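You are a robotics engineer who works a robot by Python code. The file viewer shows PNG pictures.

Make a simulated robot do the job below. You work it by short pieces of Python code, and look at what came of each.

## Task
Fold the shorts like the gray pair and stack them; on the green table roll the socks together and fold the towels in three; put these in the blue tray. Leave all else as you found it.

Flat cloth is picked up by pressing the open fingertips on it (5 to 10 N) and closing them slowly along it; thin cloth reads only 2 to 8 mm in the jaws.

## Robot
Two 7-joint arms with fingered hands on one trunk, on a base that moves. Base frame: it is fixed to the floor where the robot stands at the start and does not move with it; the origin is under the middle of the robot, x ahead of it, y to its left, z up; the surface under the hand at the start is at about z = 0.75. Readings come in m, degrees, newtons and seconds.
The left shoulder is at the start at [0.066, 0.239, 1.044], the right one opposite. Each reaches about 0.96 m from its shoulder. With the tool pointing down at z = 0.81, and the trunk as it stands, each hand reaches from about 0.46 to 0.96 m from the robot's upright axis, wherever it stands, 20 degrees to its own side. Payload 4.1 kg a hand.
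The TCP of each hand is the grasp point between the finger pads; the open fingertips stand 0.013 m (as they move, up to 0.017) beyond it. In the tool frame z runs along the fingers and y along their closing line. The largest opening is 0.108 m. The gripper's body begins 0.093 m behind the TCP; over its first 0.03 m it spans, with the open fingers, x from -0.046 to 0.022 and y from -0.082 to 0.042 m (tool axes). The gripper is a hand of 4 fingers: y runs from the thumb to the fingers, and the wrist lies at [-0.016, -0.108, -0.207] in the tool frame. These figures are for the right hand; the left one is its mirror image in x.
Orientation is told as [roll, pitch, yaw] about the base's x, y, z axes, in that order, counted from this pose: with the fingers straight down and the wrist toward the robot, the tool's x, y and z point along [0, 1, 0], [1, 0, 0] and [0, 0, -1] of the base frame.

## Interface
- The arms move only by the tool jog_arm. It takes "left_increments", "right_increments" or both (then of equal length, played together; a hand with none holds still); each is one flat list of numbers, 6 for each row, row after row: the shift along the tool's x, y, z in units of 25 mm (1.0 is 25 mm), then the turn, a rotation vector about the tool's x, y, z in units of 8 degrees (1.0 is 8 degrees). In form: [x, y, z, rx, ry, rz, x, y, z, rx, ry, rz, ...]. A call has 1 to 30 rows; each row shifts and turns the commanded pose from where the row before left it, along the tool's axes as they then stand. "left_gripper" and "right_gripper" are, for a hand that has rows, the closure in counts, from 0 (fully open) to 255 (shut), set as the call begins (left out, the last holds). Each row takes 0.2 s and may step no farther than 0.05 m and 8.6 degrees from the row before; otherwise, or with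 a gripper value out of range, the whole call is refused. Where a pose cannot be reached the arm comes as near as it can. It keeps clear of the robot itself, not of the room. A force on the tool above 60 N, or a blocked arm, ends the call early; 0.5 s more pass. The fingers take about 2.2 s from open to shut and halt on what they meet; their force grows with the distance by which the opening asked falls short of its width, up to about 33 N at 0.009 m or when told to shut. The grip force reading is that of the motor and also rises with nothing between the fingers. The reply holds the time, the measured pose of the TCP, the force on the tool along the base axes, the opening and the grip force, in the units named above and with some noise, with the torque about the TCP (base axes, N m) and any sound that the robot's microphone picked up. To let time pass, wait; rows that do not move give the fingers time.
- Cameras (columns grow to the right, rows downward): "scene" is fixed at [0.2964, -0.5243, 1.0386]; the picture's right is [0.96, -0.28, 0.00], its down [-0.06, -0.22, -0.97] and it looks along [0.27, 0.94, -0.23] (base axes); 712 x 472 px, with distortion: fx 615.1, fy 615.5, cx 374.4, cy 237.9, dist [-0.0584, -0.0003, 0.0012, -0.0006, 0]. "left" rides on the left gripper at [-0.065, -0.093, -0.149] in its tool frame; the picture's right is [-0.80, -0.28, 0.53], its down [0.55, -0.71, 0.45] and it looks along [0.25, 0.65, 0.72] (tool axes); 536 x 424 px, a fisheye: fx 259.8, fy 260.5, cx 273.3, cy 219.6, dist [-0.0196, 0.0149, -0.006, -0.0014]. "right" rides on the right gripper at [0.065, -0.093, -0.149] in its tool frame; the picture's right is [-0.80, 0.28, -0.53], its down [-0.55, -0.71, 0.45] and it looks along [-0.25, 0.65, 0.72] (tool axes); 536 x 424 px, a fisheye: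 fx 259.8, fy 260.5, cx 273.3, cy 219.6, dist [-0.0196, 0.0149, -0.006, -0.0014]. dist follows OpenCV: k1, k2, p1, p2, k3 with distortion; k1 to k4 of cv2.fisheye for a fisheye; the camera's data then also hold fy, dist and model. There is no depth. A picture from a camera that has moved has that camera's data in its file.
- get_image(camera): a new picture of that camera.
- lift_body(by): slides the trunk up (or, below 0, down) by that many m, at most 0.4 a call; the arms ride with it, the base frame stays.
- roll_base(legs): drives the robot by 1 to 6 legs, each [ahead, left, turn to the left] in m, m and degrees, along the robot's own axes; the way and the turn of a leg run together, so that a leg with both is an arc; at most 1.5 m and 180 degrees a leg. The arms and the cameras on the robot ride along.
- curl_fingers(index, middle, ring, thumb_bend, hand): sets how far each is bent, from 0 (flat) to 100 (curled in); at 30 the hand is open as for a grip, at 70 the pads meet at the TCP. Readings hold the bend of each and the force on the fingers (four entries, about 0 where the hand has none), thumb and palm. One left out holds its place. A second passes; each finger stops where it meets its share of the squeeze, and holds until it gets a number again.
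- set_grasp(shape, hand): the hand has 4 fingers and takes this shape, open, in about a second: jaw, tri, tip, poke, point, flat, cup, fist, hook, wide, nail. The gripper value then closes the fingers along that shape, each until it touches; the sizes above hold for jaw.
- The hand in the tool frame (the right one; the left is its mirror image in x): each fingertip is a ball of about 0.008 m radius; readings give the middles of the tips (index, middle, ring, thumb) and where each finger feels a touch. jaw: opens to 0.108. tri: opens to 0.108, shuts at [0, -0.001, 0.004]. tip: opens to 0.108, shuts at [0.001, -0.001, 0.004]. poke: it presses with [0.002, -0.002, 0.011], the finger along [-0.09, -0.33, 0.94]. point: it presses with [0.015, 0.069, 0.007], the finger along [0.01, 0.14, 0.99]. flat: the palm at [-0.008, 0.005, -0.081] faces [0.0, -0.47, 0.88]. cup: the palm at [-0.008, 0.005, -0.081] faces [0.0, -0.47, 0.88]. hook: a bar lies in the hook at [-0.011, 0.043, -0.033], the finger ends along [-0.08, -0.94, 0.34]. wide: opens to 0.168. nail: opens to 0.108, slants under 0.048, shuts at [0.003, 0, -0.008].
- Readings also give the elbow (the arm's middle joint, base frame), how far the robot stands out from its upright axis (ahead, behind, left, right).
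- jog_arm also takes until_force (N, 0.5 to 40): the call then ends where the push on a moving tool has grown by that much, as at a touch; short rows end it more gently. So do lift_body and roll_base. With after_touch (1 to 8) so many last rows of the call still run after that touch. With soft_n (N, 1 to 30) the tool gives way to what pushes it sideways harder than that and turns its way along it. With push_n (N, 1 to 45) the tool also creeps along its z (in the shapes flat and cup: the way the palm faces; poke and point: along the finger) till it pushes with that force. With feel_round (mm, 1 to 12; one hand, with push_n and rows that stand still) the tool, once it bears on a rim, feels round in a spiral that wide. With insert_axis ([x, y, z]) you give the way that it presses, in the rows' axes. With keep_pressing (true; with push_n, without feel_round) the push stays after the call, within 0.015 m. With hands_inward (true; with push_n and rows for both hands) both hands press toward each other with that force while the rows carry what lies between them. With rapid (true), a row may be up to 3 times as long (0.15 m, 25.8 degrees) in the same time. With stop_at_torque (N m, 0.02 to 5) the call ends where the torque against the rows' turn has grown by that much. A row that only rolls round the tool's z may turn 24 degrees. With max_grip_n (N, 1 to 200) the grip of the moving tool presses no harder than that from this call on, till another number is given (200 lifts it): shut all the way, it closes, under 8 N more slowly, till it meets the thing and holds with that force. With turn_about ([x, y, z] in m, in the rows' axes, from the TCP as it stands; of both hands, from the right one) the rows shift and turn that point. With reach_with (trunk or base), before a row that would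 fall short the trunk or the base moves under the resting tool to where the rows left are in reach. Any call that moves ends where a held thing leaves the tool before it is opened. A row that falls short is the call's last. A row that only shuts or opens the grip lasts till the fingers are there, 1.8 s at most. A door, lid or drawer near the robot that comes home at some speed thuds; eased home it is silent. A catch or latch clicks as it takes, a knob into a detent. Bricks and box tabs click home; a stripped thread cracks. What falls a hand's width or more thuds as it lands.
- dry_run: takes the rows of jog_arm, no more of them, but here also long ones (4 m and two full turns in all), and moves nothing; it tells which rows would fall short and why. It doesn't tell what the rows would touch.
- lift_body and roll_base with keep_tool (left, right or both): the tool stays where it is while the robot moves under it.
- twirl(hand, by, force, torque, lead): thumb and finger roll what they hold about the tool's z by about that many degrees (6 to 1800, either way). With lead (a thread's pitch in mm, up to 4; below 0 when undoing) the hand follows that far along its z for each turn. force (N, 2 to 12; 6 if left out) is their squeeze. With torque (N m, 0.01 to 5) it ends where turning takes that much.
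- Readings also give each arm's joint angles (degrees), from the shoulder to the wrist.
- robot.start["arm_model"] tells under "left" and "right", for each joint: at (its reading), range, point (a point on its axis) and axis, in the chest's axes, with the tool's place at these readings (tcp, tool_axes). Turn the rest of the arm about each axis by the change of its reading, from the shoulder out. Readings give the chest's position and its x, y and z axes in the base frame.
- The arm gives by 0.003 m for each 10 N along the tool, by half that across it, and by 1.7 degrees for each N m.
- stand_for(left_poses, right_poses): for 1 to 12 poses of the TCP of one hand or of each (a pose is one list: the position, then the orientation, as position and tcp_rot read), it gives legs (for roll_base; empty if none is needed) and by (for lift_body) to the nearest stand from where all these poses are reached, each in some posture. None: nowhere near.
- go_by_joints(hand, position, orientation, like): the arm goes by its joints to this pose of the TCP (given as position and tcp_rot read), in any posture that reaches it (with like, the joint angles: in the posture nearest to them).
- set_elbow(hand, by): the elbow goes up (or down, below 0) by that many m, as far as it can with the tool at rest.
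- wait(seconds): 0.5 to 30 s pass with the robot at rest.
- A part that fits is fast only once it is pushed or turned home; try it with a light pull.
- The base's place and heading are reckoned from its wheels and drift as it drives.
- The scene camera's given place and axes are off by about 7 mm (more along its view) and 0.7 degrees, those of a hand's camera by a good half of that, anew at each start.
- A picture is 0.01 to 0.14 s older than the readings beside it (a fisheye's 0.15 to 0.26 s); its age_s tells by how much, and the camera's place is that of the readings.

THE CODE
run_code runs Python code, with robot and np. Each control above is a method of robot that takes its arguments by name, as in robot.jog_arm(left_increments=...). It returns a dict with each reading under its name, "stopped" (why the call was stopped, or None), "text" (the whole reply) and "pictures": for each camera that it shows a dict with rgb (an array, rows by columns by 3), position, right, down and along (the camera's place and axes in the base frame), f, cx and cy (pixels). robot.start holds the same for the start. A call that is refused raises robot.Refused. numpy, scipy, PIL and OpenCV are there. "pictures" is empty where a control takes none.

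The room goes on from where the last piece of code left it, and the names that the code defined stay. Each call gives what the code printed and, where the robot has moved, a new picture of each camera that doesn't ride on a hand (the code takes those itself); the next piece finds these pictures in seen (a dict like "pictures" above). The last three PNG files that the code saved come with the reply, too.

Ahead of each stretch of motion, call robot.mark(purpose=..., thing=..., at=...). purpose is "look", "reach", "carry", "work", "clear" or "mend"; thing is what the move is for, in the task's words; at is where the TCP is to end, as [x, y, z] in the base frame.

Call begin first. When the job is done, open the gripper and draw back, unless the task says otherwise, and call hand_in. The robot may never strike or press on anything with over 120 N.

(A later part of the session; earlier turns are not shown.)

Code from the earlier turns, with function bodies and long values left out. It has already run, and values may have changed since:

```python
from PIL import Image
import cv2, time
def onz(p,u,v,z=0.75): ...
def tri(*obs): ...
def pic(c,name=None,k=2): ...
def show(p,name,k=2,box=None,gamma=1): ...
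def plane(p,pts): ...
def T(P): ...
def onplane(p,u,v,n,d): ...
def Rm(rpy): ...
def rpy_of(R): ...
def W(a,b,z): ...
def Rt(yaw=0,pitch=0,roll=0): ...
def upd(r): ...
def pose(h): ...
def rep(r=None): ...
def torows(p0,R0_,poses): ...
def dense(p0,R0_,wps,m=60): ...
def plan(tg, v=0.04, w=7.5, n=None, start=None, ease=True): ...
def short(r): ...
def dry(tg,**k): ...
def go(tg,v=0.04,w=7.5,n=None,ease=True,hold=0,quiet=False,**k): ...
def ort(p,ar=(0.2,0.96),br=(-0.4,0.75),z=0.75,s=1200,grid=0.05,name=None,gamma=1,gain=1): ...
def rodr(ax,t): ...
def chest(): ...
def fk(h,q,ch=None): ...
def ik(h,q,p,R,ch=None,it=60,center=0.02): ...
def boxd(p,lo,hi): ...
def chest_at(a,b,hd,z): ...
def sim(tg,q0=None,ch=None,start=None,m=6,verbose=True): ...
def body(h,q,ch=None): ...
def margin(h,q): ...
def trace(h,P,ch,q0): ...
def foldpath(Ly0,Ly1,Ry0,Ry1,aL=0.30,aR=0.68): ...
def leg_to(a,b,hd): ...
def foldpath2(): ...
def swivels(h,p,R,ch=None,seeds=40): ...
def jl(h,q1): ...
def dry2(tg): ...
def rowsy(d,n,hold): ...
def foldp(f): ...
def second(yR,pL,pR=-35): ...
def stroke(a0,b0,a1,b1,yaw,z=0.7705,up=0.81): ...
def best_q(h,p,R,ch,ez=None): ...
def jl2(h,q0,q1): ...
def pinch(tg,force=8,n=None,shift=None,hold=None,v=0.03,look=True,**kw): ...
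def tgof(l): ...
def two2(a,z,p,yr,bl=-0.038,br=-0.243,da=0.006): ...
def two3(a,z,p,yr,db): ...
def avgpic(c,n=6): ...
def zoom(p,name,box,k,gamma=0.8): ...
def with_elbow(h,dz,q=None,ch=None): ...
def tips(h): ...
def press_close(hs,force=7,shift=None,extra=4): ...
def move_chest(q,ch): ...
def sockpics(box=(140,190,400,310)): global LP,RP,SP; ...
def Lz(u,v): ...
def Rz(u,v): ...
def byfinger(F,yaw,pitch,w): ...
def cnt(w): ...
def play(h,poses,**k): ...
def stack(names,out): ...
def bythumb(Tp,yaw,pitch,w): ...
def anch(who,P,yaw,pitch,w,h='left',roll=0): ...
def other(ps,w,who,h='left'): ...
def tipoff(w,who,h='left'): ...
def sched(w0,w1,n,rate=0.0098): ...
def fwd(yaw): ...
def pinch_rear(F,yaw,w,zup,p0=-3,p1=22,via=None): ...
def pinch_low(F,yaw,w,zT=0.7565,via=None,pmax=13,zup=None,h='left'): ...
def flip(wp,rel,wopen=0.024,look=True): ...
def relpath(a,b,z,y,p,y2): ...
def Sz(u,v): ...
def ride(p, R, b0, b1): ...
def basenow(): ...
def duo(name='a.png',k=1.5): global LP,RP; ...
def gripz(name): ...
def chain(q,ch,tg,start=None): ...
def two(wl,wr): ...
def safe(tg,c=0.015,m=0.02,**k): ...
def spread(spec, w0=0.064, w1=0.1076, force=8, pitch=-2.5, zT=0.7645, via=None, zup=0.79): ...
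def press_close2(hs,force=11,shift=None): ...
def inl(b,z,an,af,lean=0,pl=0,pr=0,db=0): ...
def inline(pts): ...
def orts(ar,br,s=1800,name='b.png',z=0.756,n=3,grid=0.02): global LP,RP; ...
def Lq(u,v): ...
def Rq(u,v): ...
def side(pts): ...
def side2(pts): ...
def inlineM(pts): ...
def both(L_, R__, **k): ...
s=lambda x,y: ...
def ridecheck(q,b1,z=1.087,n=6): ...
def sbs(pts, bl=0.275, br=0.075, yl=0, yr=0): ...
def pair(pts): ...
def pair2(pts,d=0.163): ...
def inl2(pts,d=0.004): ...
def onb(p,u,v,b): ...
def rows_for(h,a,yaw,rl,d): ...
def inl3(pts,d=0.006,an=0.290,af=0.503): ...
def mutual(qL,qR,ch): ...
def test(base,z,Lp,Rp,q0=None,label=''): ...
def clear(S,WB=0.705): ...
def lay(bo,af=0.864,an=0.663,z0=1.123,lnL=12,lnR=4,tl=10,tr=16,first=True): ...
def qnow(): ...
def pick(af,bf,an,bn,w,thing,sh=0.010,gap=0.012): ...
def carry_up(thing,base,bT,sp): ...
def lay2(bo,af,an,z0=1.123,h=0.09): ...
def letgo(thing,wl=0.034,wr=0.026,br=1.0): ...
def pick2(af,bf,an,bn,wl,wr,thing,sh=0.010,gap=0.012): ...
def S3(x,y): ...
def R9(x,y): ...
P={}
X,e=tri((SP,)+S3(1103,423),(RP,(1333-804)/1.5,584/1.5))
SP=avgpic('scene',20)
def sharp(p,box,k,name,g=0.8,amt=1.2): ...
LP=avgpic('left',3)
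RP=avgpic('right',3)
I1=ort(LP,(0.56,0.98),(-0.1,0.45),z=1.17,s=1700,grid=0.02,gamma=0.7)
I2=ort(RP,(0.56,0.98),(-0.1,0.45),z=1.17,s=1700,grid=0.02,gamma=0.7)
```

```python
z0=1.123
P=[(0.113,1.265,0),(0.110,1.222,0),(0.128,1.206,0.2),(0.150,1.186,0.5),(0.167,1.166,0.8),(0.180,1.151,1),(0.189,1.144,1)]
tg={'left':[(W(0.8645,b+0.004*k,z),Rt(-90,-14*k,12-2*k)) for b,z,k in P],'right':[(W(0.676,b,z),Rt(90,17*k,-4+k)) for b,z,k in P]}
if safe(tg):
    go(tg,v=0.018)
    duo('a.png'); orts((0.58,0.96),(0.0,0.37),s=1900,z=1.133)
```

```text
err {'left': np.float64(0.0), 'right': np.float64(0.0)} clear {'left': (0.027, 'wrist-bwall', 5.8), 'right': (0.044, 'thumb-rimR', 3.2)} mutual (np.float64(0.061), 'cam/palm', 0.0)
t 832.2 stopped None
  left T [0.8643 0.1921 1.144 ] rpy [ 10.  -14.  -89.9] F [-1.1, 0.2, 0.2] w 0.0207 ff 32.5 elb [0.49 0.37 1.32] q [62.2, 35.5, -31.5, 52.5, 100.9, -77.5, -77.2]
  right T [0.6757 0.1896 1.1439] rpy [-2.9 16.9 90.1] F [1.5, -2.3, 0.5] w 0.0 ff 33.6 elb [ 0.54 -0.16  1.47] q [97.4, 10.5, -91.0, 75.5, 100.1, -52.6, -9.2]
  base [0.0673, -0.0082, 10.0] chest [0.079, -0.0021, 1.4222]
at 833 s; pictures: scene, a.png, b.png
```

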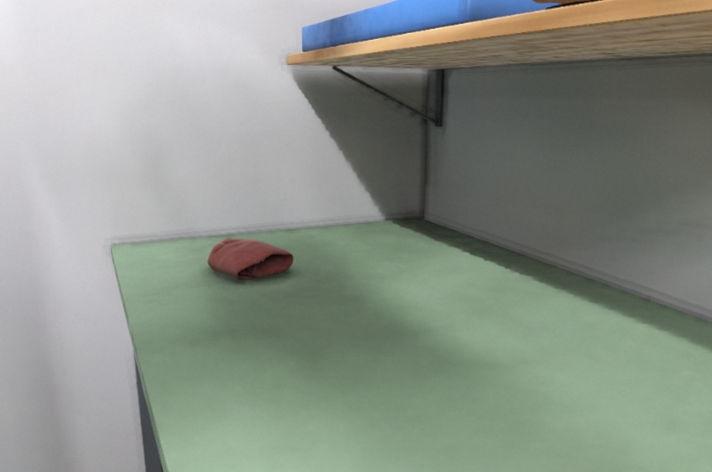

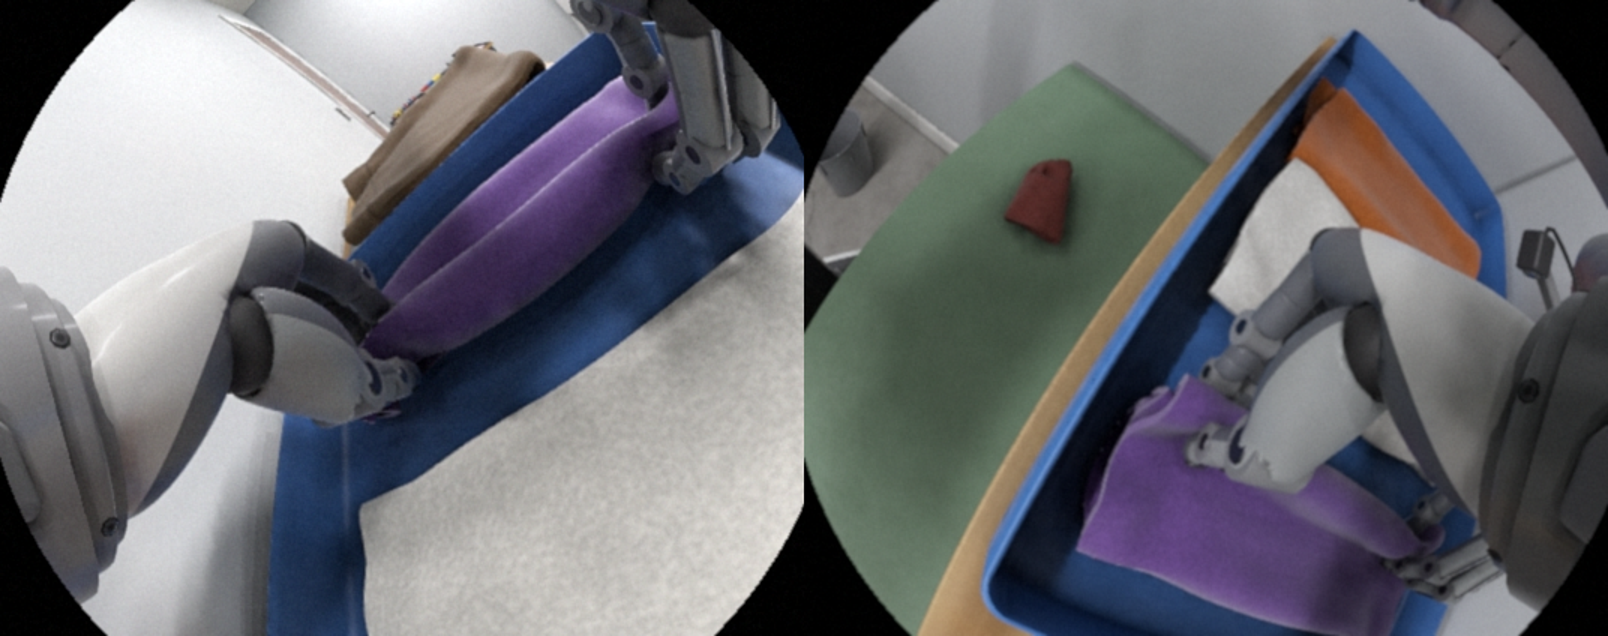

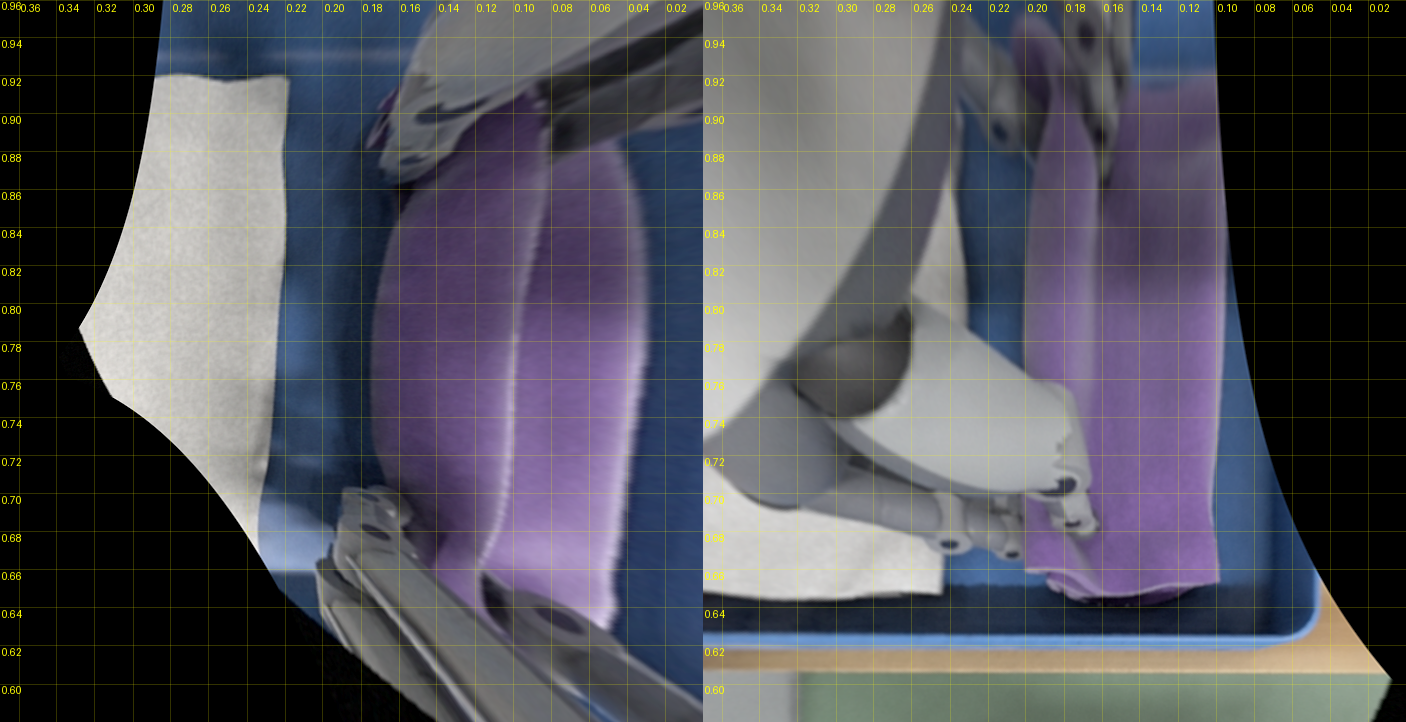

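```python
RP=avgpic('right',24);LP=avgpic('left',10)
sharp(RP,(165,235,275,385),8,'a.png',g=0.42,amt=0.8);sharp(RP,(290,330,440,424),8,'b.png',g=0.6,amt=0.8);sharp(LP,(230,40,470,290),5,'c.png',g=0.55,amt=0.6)
```

```text
at 833 s; pictures: a.png, b.png, c.png
```

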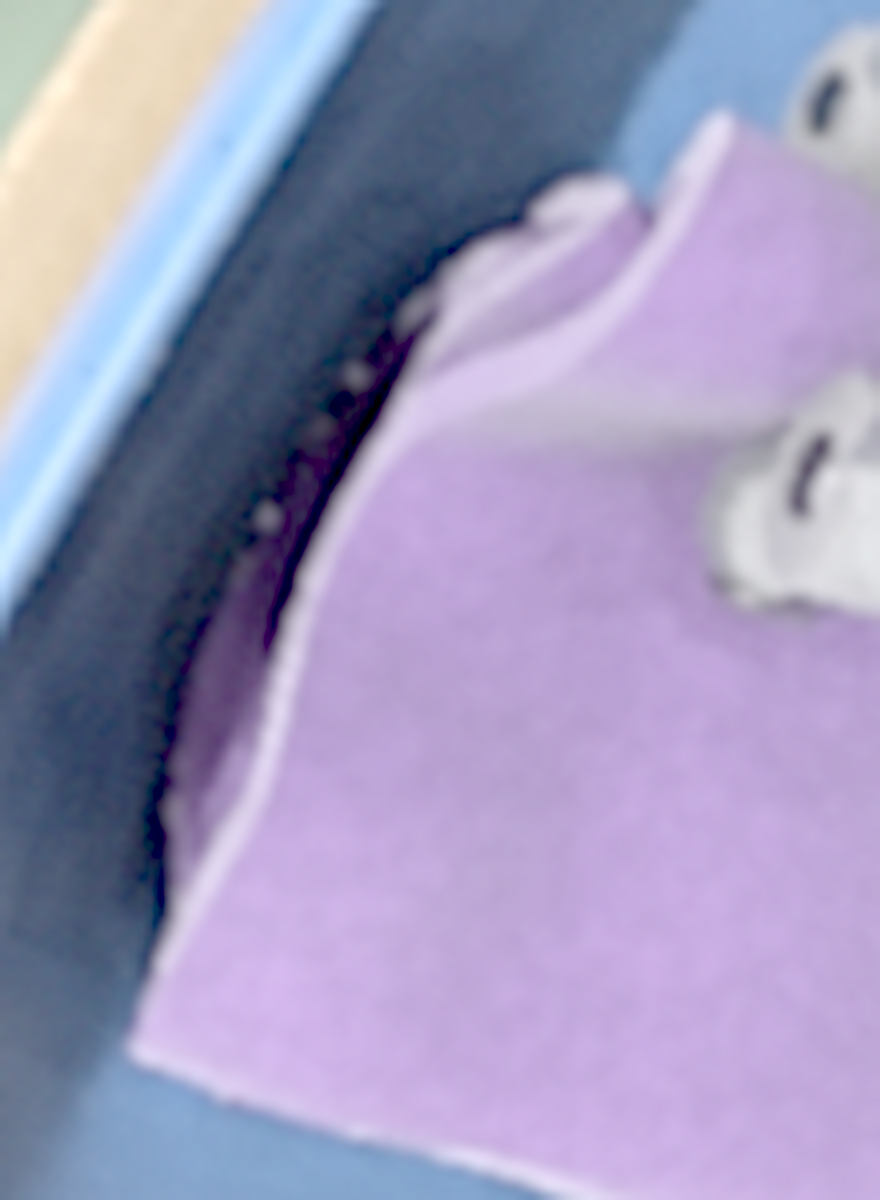

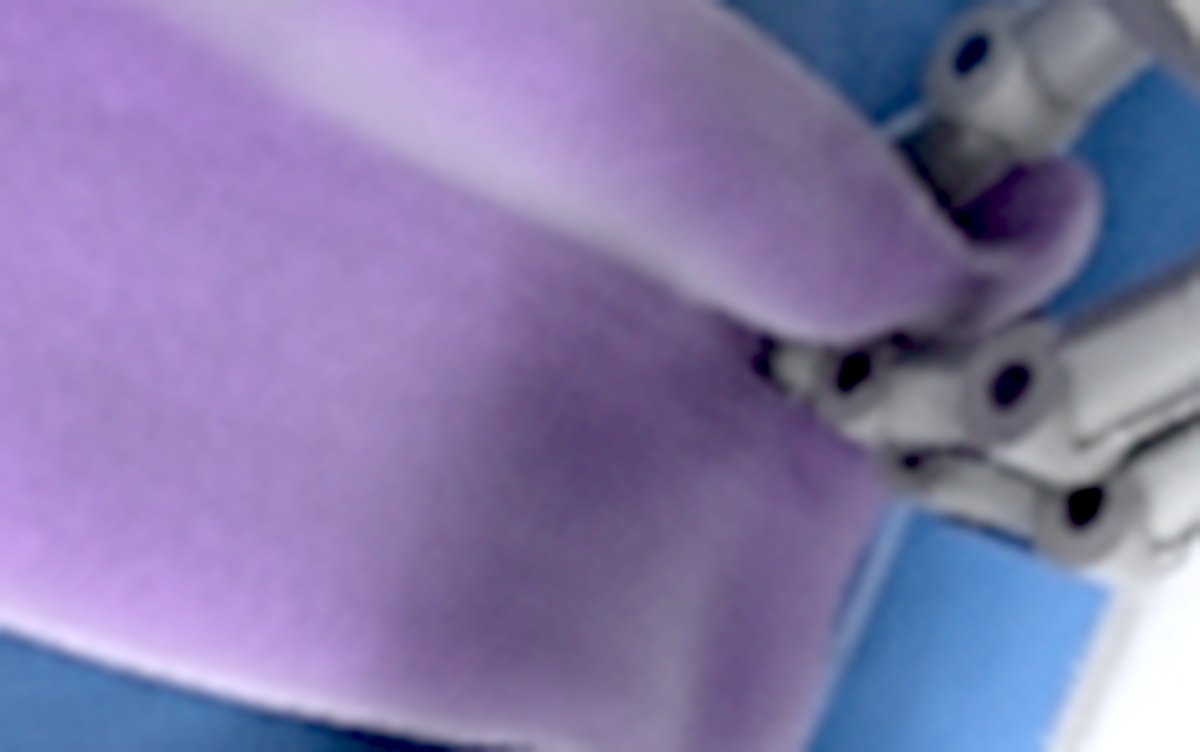

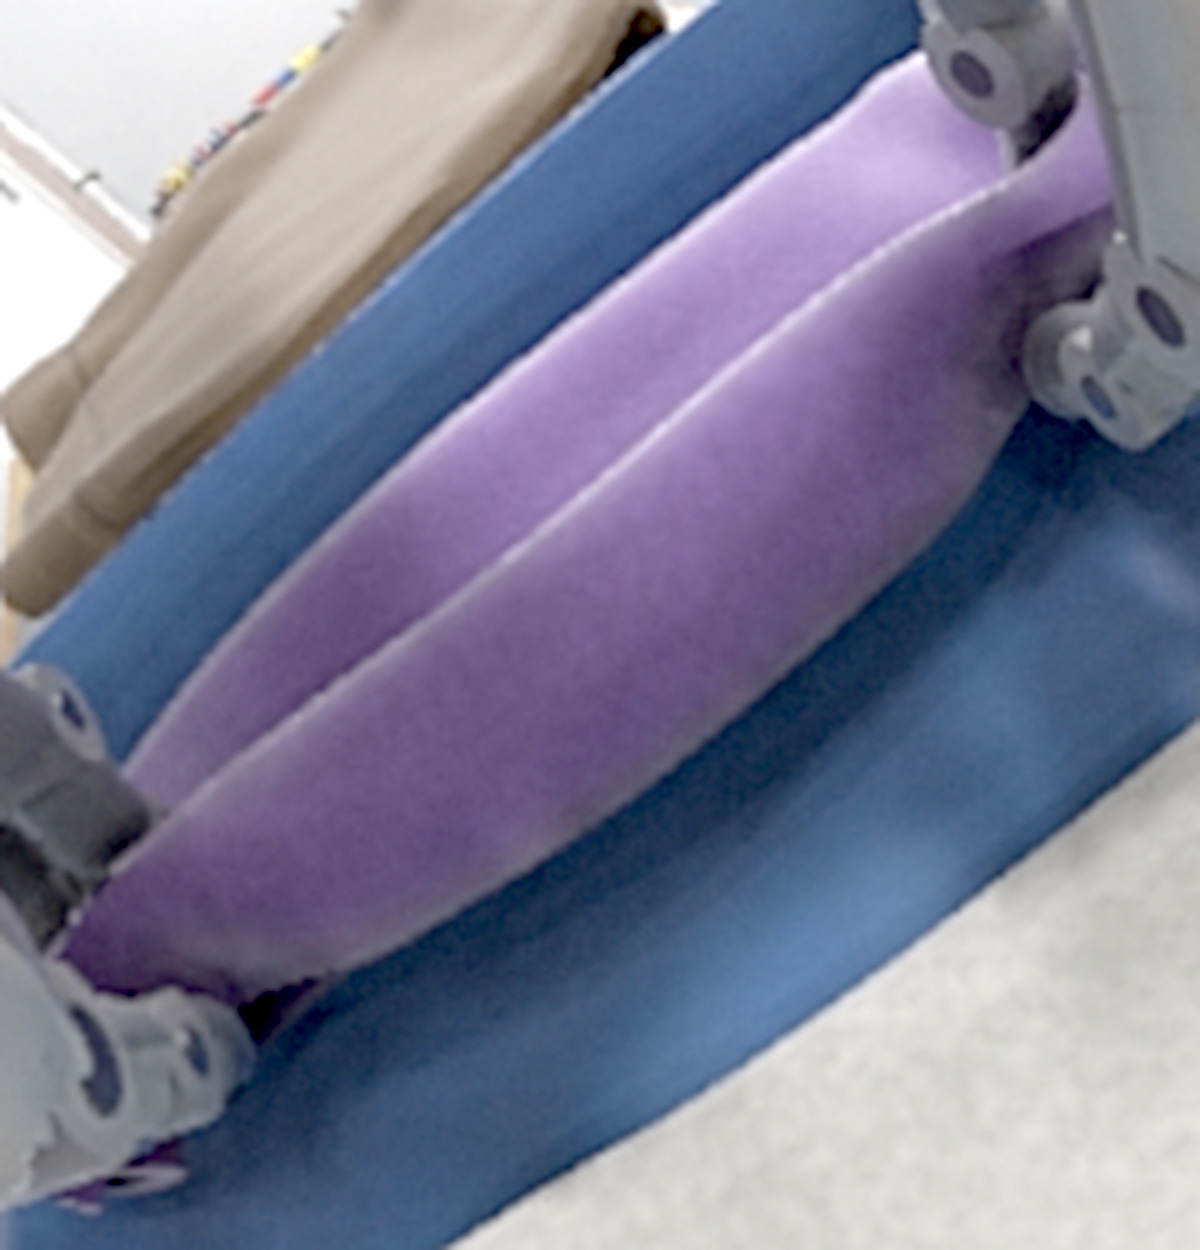

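```python
print(np.round(T(np.array(RP['position'])),3))
for nm,(x,y) in {'speck1':(265,515),'speck2':(352,375),'bulge':(170,760),'bulge2':(180,900),'fold corner':(133,1050)}.items():
    print(nm,[np.round(T(onz(RP,165+x/8,235+y/8,z)),3).tolist() for z in (1.125,1.135,1.145,1.155)])
I=ort(RP,(0.62,0.70),(0.06,0.23),z=1.13,s=7000,grid=0.01,gamma=0.35);I.save('a.png')
I=ort(RP,(0.62,0.70),(0.22,0.55),z=1.13,s=4500,grid=0.01,gamma=0.4);I.save('b.png')
```

```text
[0.603 0.143 1.31 ]
speck1 [[0.643, 0.147, 1.125], [0.641, 0.147, 1.135], [0.639, 0.147, 1.145], [0.637, 0.146, 1.155]]
speck2 [[0.644, 0.162, 1.125], [0.642, 0.161, 1.135], [0.64, 0.16, 1.145], [0.637, 0.159, 1.155]]
bulge [[0.647, 0.123, 1.125], [0.644, 0.124, 1.135], [0.642, 0.125, 1.145], [0.64, 0.126, 1.155]]
bulge2 [[0.654, 0.112, 1.125], [0.651, 0.114, 1.135], [0.648, 0.115, 1.145], [0.646, 0.117, 1.155]]
fold corner [[0.657, 0.097, 1.125], [0.654, 0.099, 1.135], [0.651, 0.102, 1.145], [0.648, 0.104, 1.155]]
at 833 s; pictures: a.png, b.png
```

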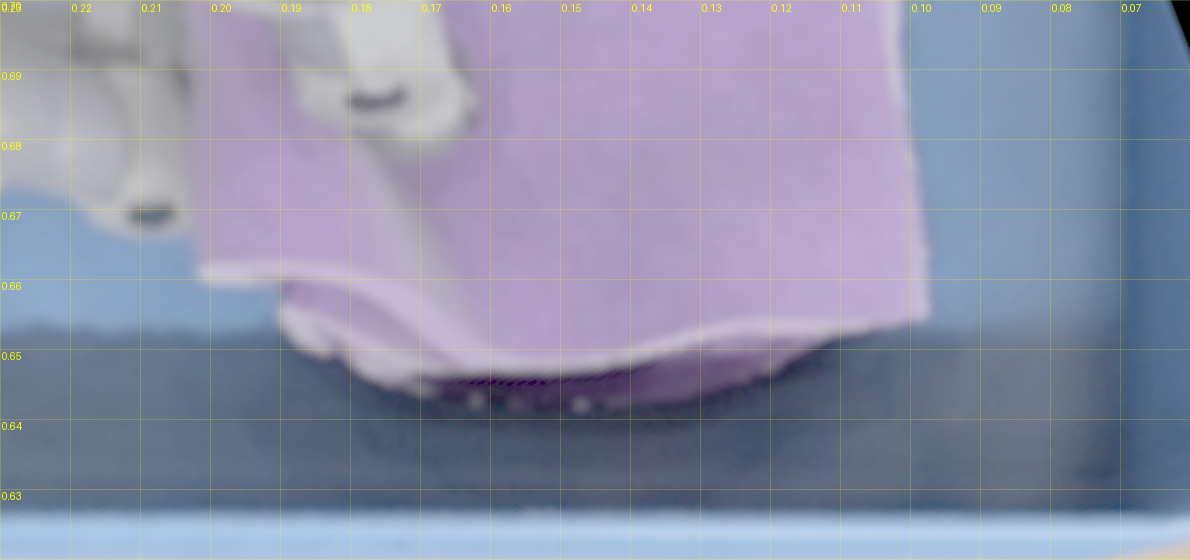

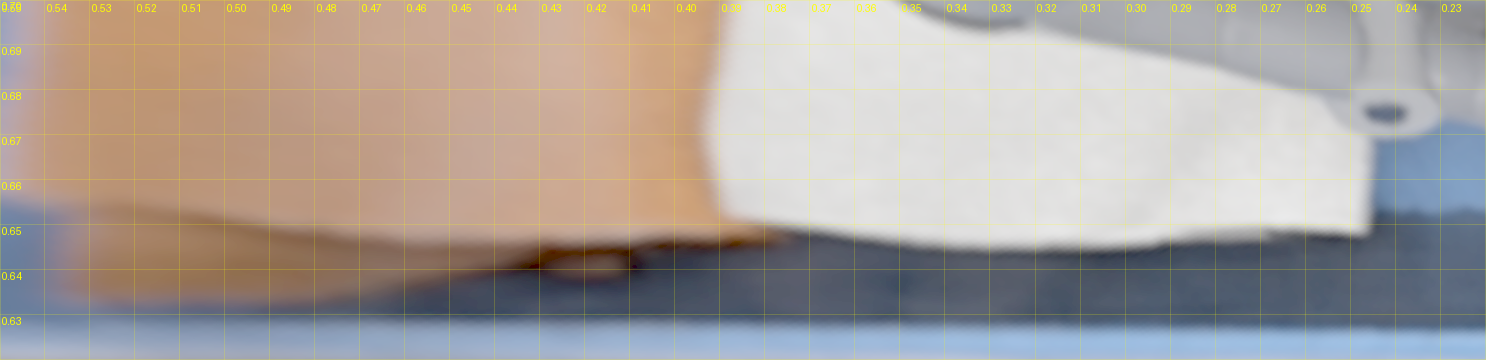

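```python
go({'left':[(W(0.8645,0.214,1.147),Rt(-90,-18,10))],'right':[(W(0.676,0.209,1.147),Rt(90,20,-3))]},v=0.01)
RP=avgpic('right',16);LP=avgpic('left',8)
sharp(RP,(150,235,290,405),7,'a.png',g=0.42,amt=0.8)
orts((0.58,0.96),(0.0,0.37),s=1900,z=1.133)
```

```text
t 834.6 stopped None
  left T [0.864  0.2149 1.1472] rpy [ 10.1 -17.9 -90.2] F [-1.0, -1.4, -0.2] w 0.0211 ff 33.3 elb [0.49 0.37 1.33] q [62.3, 36.0, -28.2, 47.3, 104.0, -80.4, -82.4]
  right T [0.6764 0.2093 1.1473] rpy [-3.1 19.8 90.1] F [0.9, -1.4, -0.4] w 0.0 ff 33.3 elb [ 0.53 -0.12  1.47] q [98.5, 5.5, -90.1, 68.6, 101.4, -56.8, -11.0]
  base [0.0673, -0.0083, 10.0] chest [0.0791, -0.0017, 1.4222]
at 835 s; pictures: scene, a.png, b.png
```

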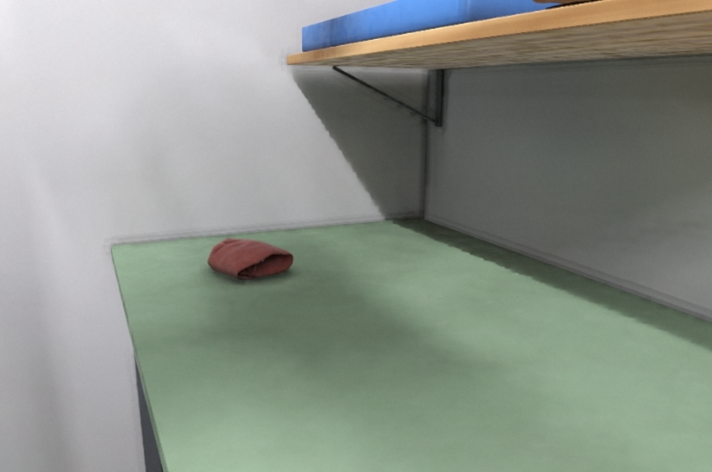

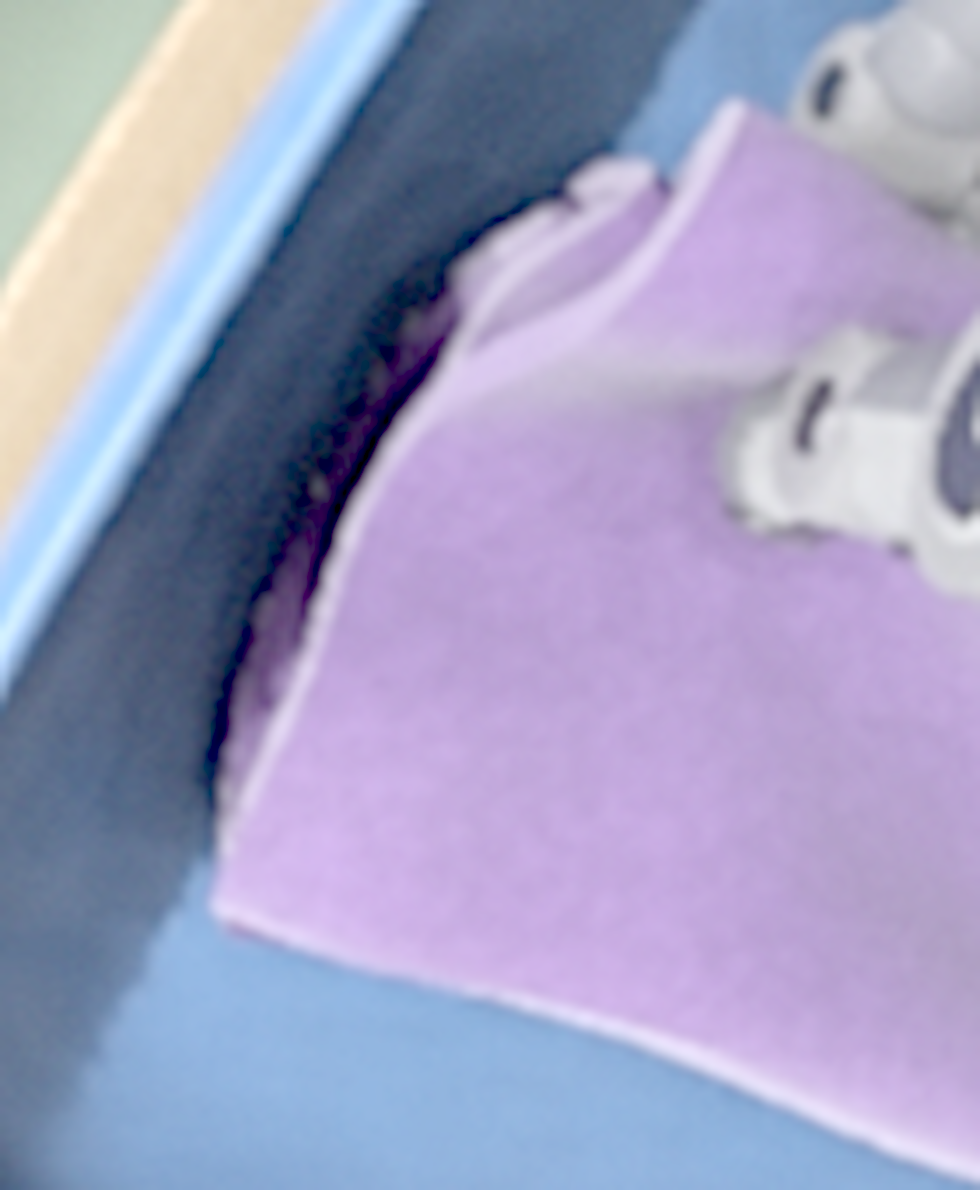

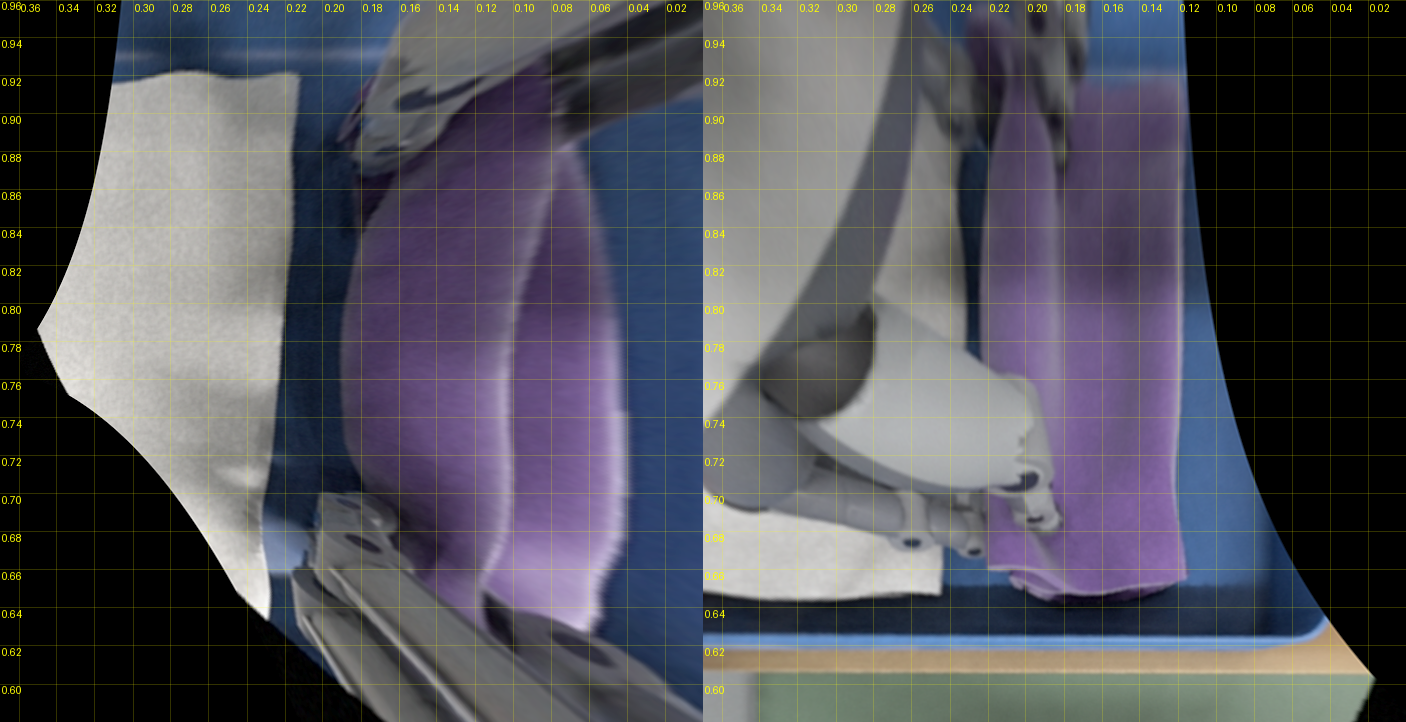

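```python
cl=T(np.array(LP['position']));cr=T(np.array(RP['position']));print(cl,cr)
def zfrom(bl,br,z=1.133):
    # rays in the b-z plane
    A_=np.array([[bl-cl[1],-(br-cr[1])],[z-cl[2],-(z-cr[2])]]);t=np.linalg.solve(A_,[cr[1]-cl[1],cr[2]-cl[2]])
    return cl[1]+t[0]*(bl-cl[1]),cl[2]+t[0]*(z-cl[2])
print('fold mid',zfrom(0.043,0.12),'fold near',zfrom(0.055,0.118),'fold far',zfrom(0.062,0.118),'white',zfrom(0.22,0.231),'crest',zfrom(0.102,0.224))
Image.fromarray(np.hstack([(255*(LP['rgb']/255.)**0.6).astype(np.uint8),(255*(RP['rgb']/255.)**0.6).astype(np.uint8)])).resize((1608,636),Image.BICUBIC).save('a.png')
SP=avgpic('scene',4);zoom(SP,'b.png',(280,0,600,80),5)
```

```text
[0.77363487 0.34515026 1.2473    ] [0.6028617  0.17141884 1.3159    ]
fold mid (np.float64(0.1291633533759649), np.float64(1.1655946146470746)) fold near (np.float64(0.12619083366780415), np.float64(1.161044476981212)) fold far (np.float64(0.12548479185248995), np.float64(1.1586270706169266)) white (np.float64(0.22847774021960532), np.float64(1.1407427382647408)) crest (np.float64(0.20947561141563742), np.float64(1.1835221026034901))
at 835 s; pictures: a.png, b.png
```

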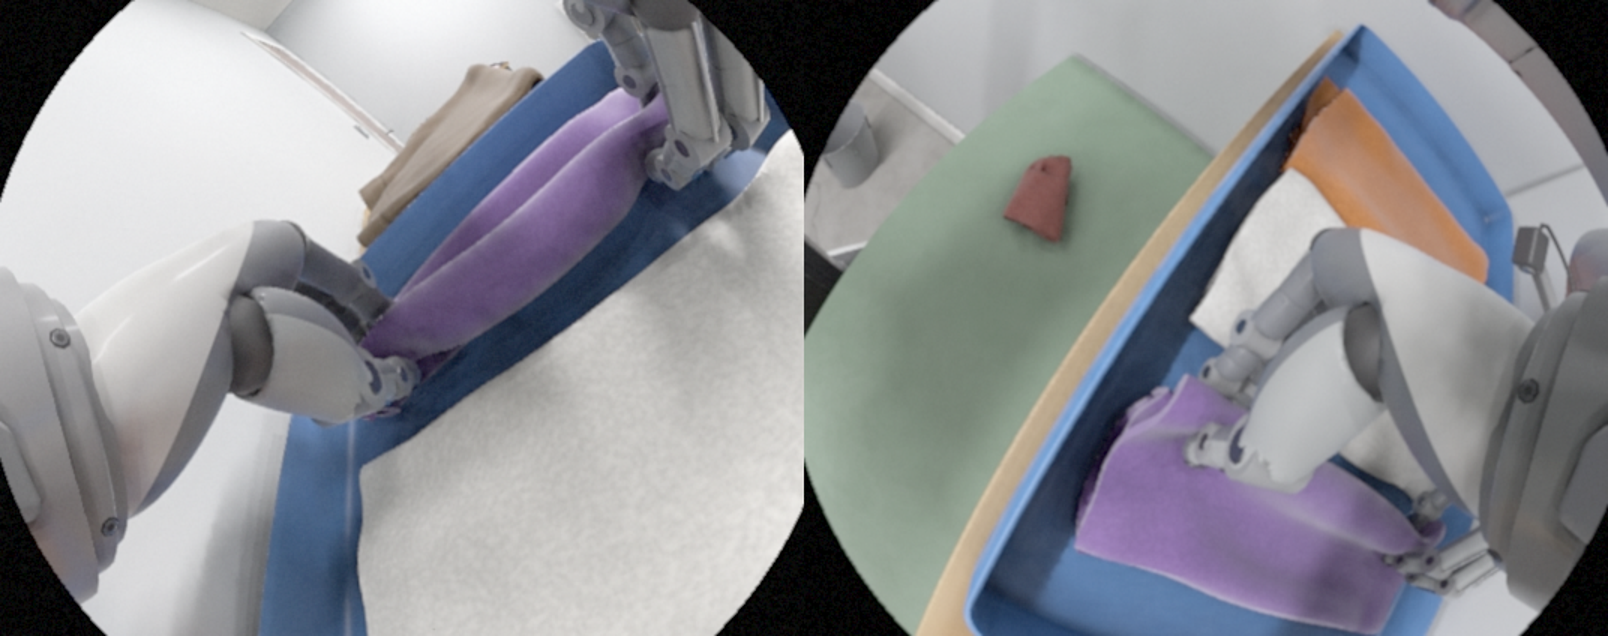

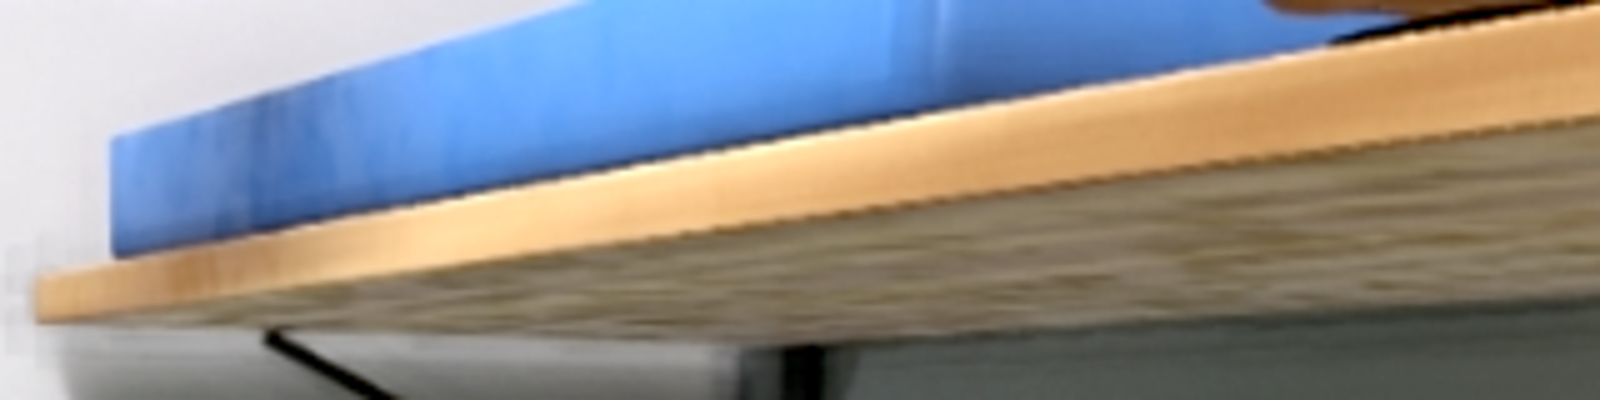

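```python
robot.mark(purpose='mend',thing='purple towel',at=W(0.77,0.19,1.146).tolist())
def two3(P,af=0.8645,an=0.676): return {'left':[(W(af,b+0.004*k,z),Rt(-90,-16*k,12-2*k)) for b,z,k in P],'right':[(W(an,b,z),Rt(90,18*k,-4+k)) for b,z,k in P]}
tg=two3([(0.20,1.17,0.7),(0.185,1.192,0.3)])
if safe(tg):
    go(tg,v=0.015)
    RP=avgpic('right',10);LP=avgpic('left',10)
    sharp(RP,(150,235,290,405),7,'a.png',g=0.42,amt=0.8);sharp(LP,(230,60,510,330),5,'b.png',g=0.45,amt=0.6)
```

```text
err {'left': np.float64(0.0), 'right': np.float64(0.0)} clear {'left': (0.029, 'wrist-bwall', 0.7), 'right': (0.042, 'fing-rimF', 0.0)} mutual (np.float64(0.063), 'fore/palm', 0.0)
t 836.9 stopped None
  left T [0.865  0.1847 1.1918] rpy [ 11.1  -5.1 -90.1] F [-0.7, -0.1, -0.4] w 0.0199 ff 33.2 elb [0.5  0.38 1.35] q [66.2, 38.6, -37.4, 61.5, 96.9, -77.5, -67.3]
  right T [0.6761 0.1836 1.1924] rpy [-3.5  5.7 90. ] F [1.0, -1.0, -0.7] w 0.0 ff 32.8 elb [ 0.54 -0.22  1.49] q [97.0, 19.8, -87.4, 86.3, 98.4, -44.6, -6.8]
  base [0.0673, -0.0083, 10.0] chest [0.0794, -0.0026, 1.4218]
at 837 s; pictures: scene, a.png, b.png
```

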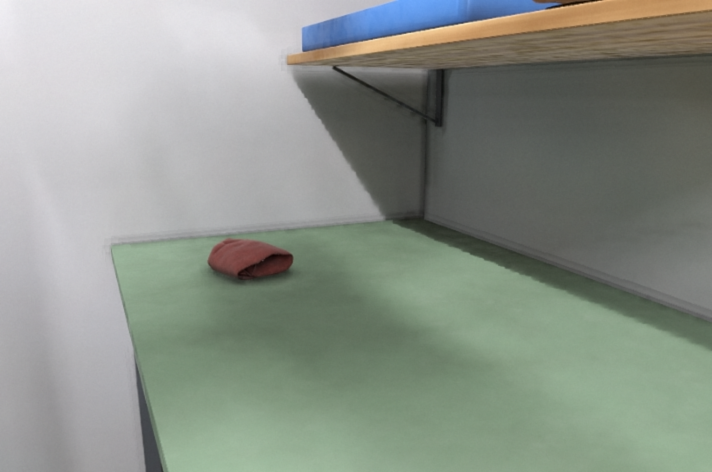

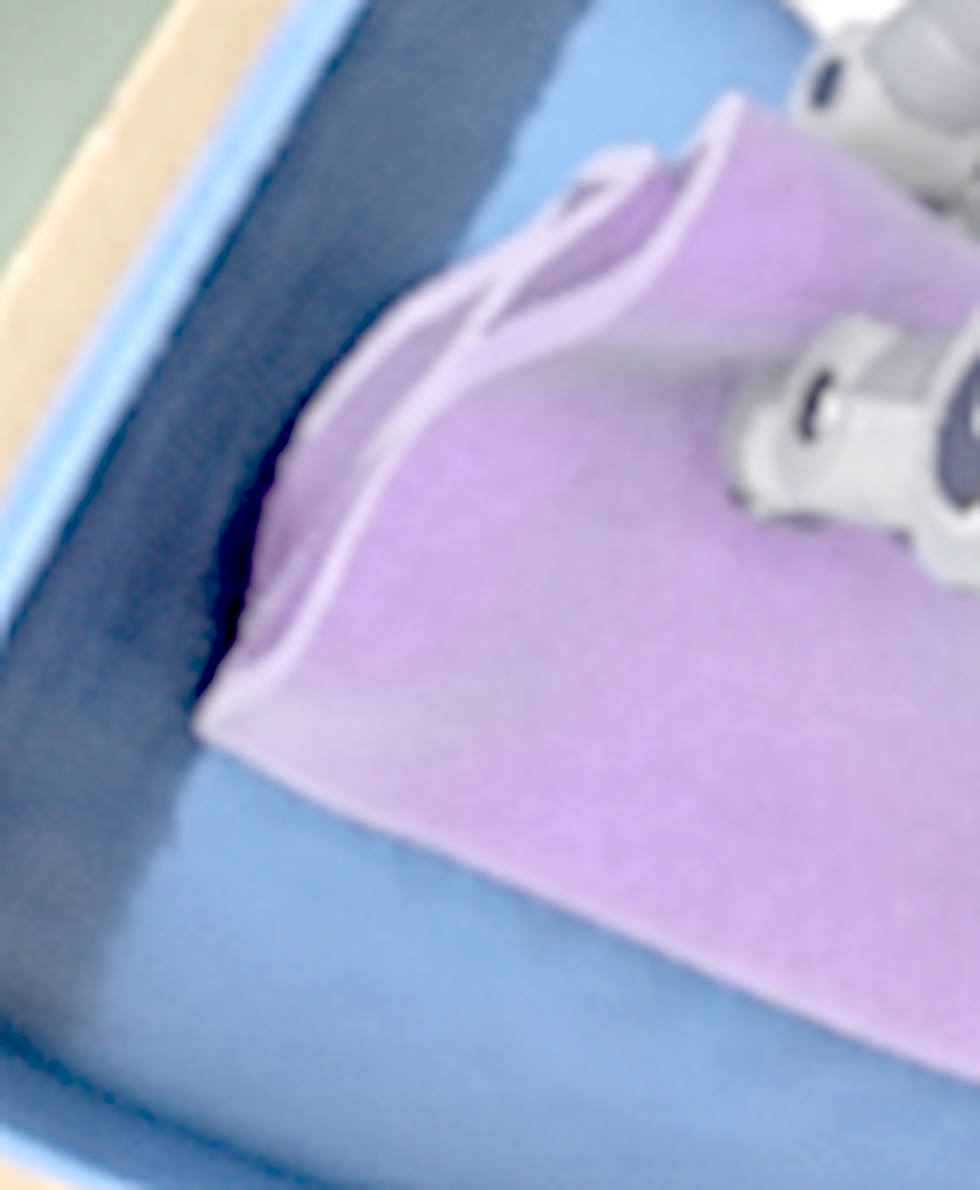

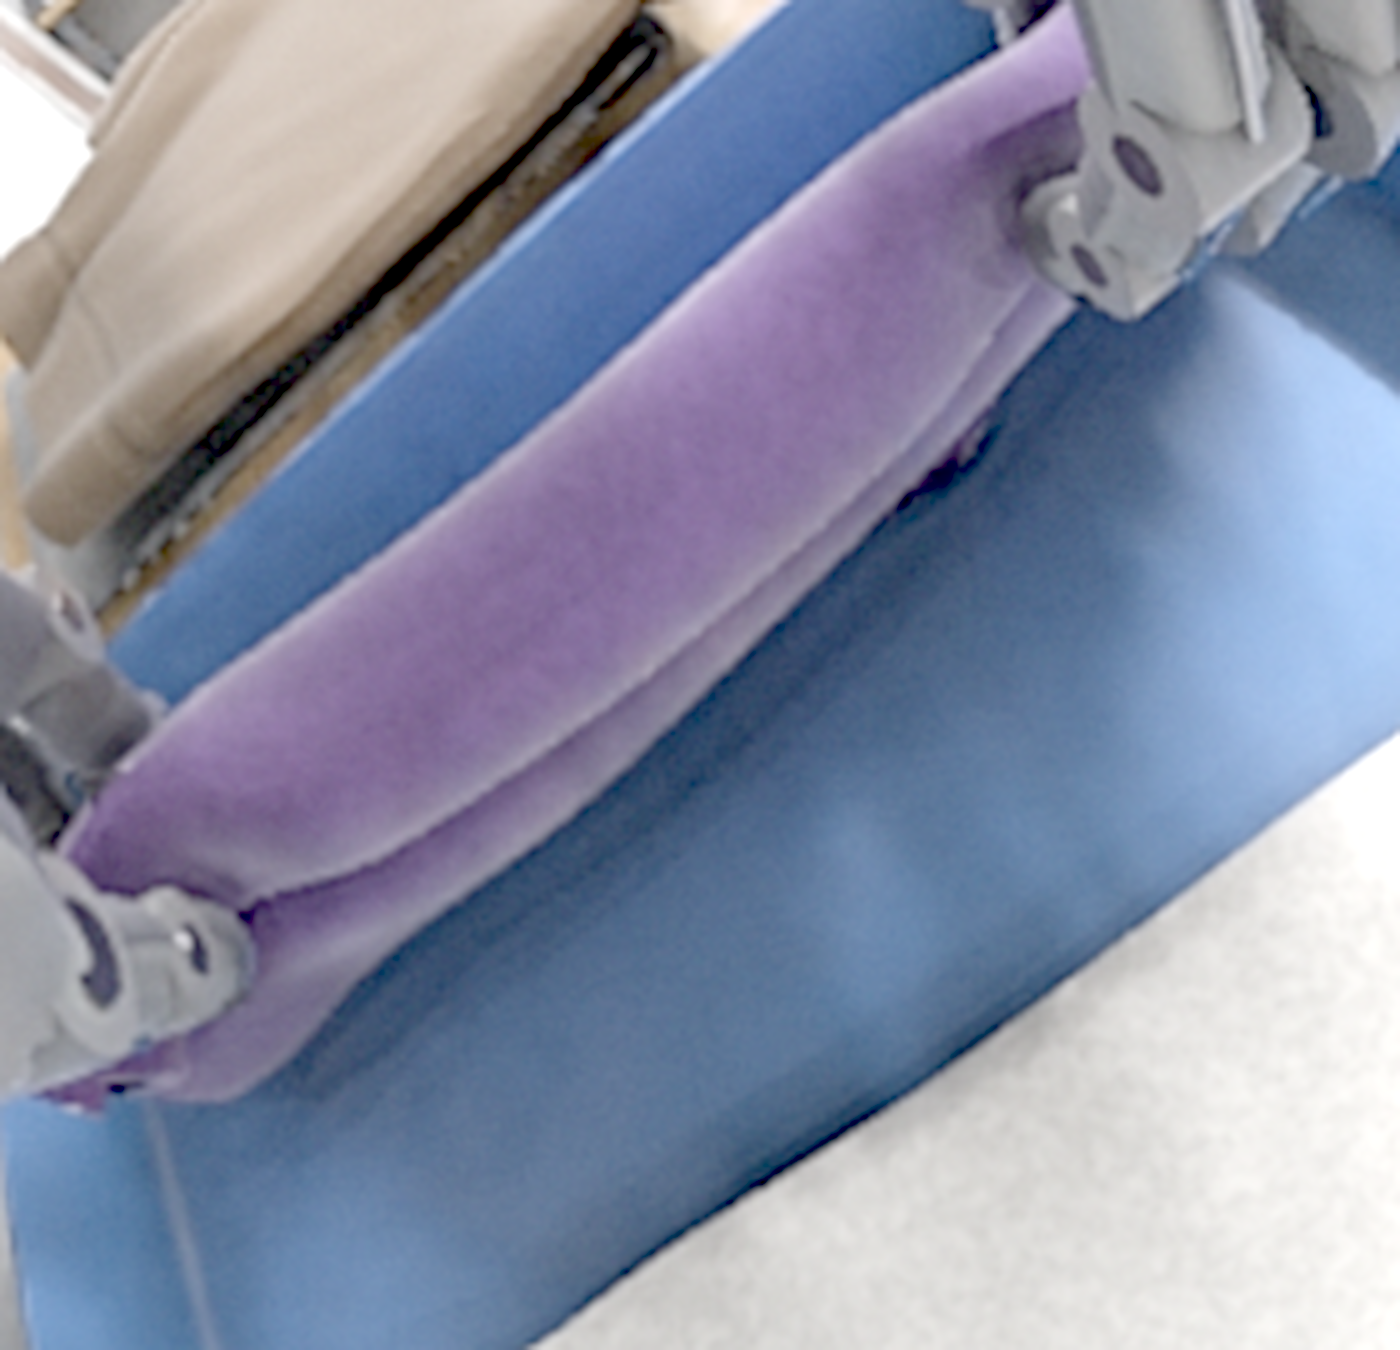

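```python
P=[(0.15,1.25,0),(0.095,1.285,0),(0.045,1.272,0),(0.04,1.243,0),(0.072,1.230,0.15),(0.11,1.205,0.45),(0.145,1.176,0.8),(0.171,1.156,1),(0.188,1.148,1)]
tg=two3(P)
if safe(tg):
    go(tg,v=0.02)
    RP=avgpic('right',10);LP=avgpic('left',10)
    sharp(RP,(150,235,290,405),7,'a.png',g=0.42,amt=0.8)
    orts((0.58,0.96),(0.0,0.37),s=1900,z=1.133)
    cl=T(np.array(LP['position']));cr=T(np.array(RP['position']))
```

```text
err {'left': np.float64(0.0), 'right': np.float64(0.0)} clear {'left': (0.027, 'wrist-bwall', 7.8), 'right': (0.037, 'thumb-rimR', 6.7)} mutual (np.float64(0.063), 'cam/palm', 4.3)
t 841.6 stopped None
  left T [0.8646 0.1925 1.1481] rpy [ 10.3 -15.6 -90.1] F [-0.7, -0.4, 0.3] w 0.0195 ff 32.6 elb [0.49 0.37 1.32] q [62.0, 35.6, -30.2, 52.3, 101.9, -77.9, -78.0]
  right T [0.6751 0.1881 1.1478] rpy [-3.  18.  89.7] F [2.2, -3.0, 0.3] w 0.0 ff 33.4 elb [ 0.54 -0.16  1.47] q [97.8, 10.4, -90.6, 75.5, 99.8, -54.1, -8.5]
  base [0.0673, -0.0083, 10.0] chest [0.079, -0.0018, 1.4212]
at 842 s; pictures: scene, a.png, b.png
```

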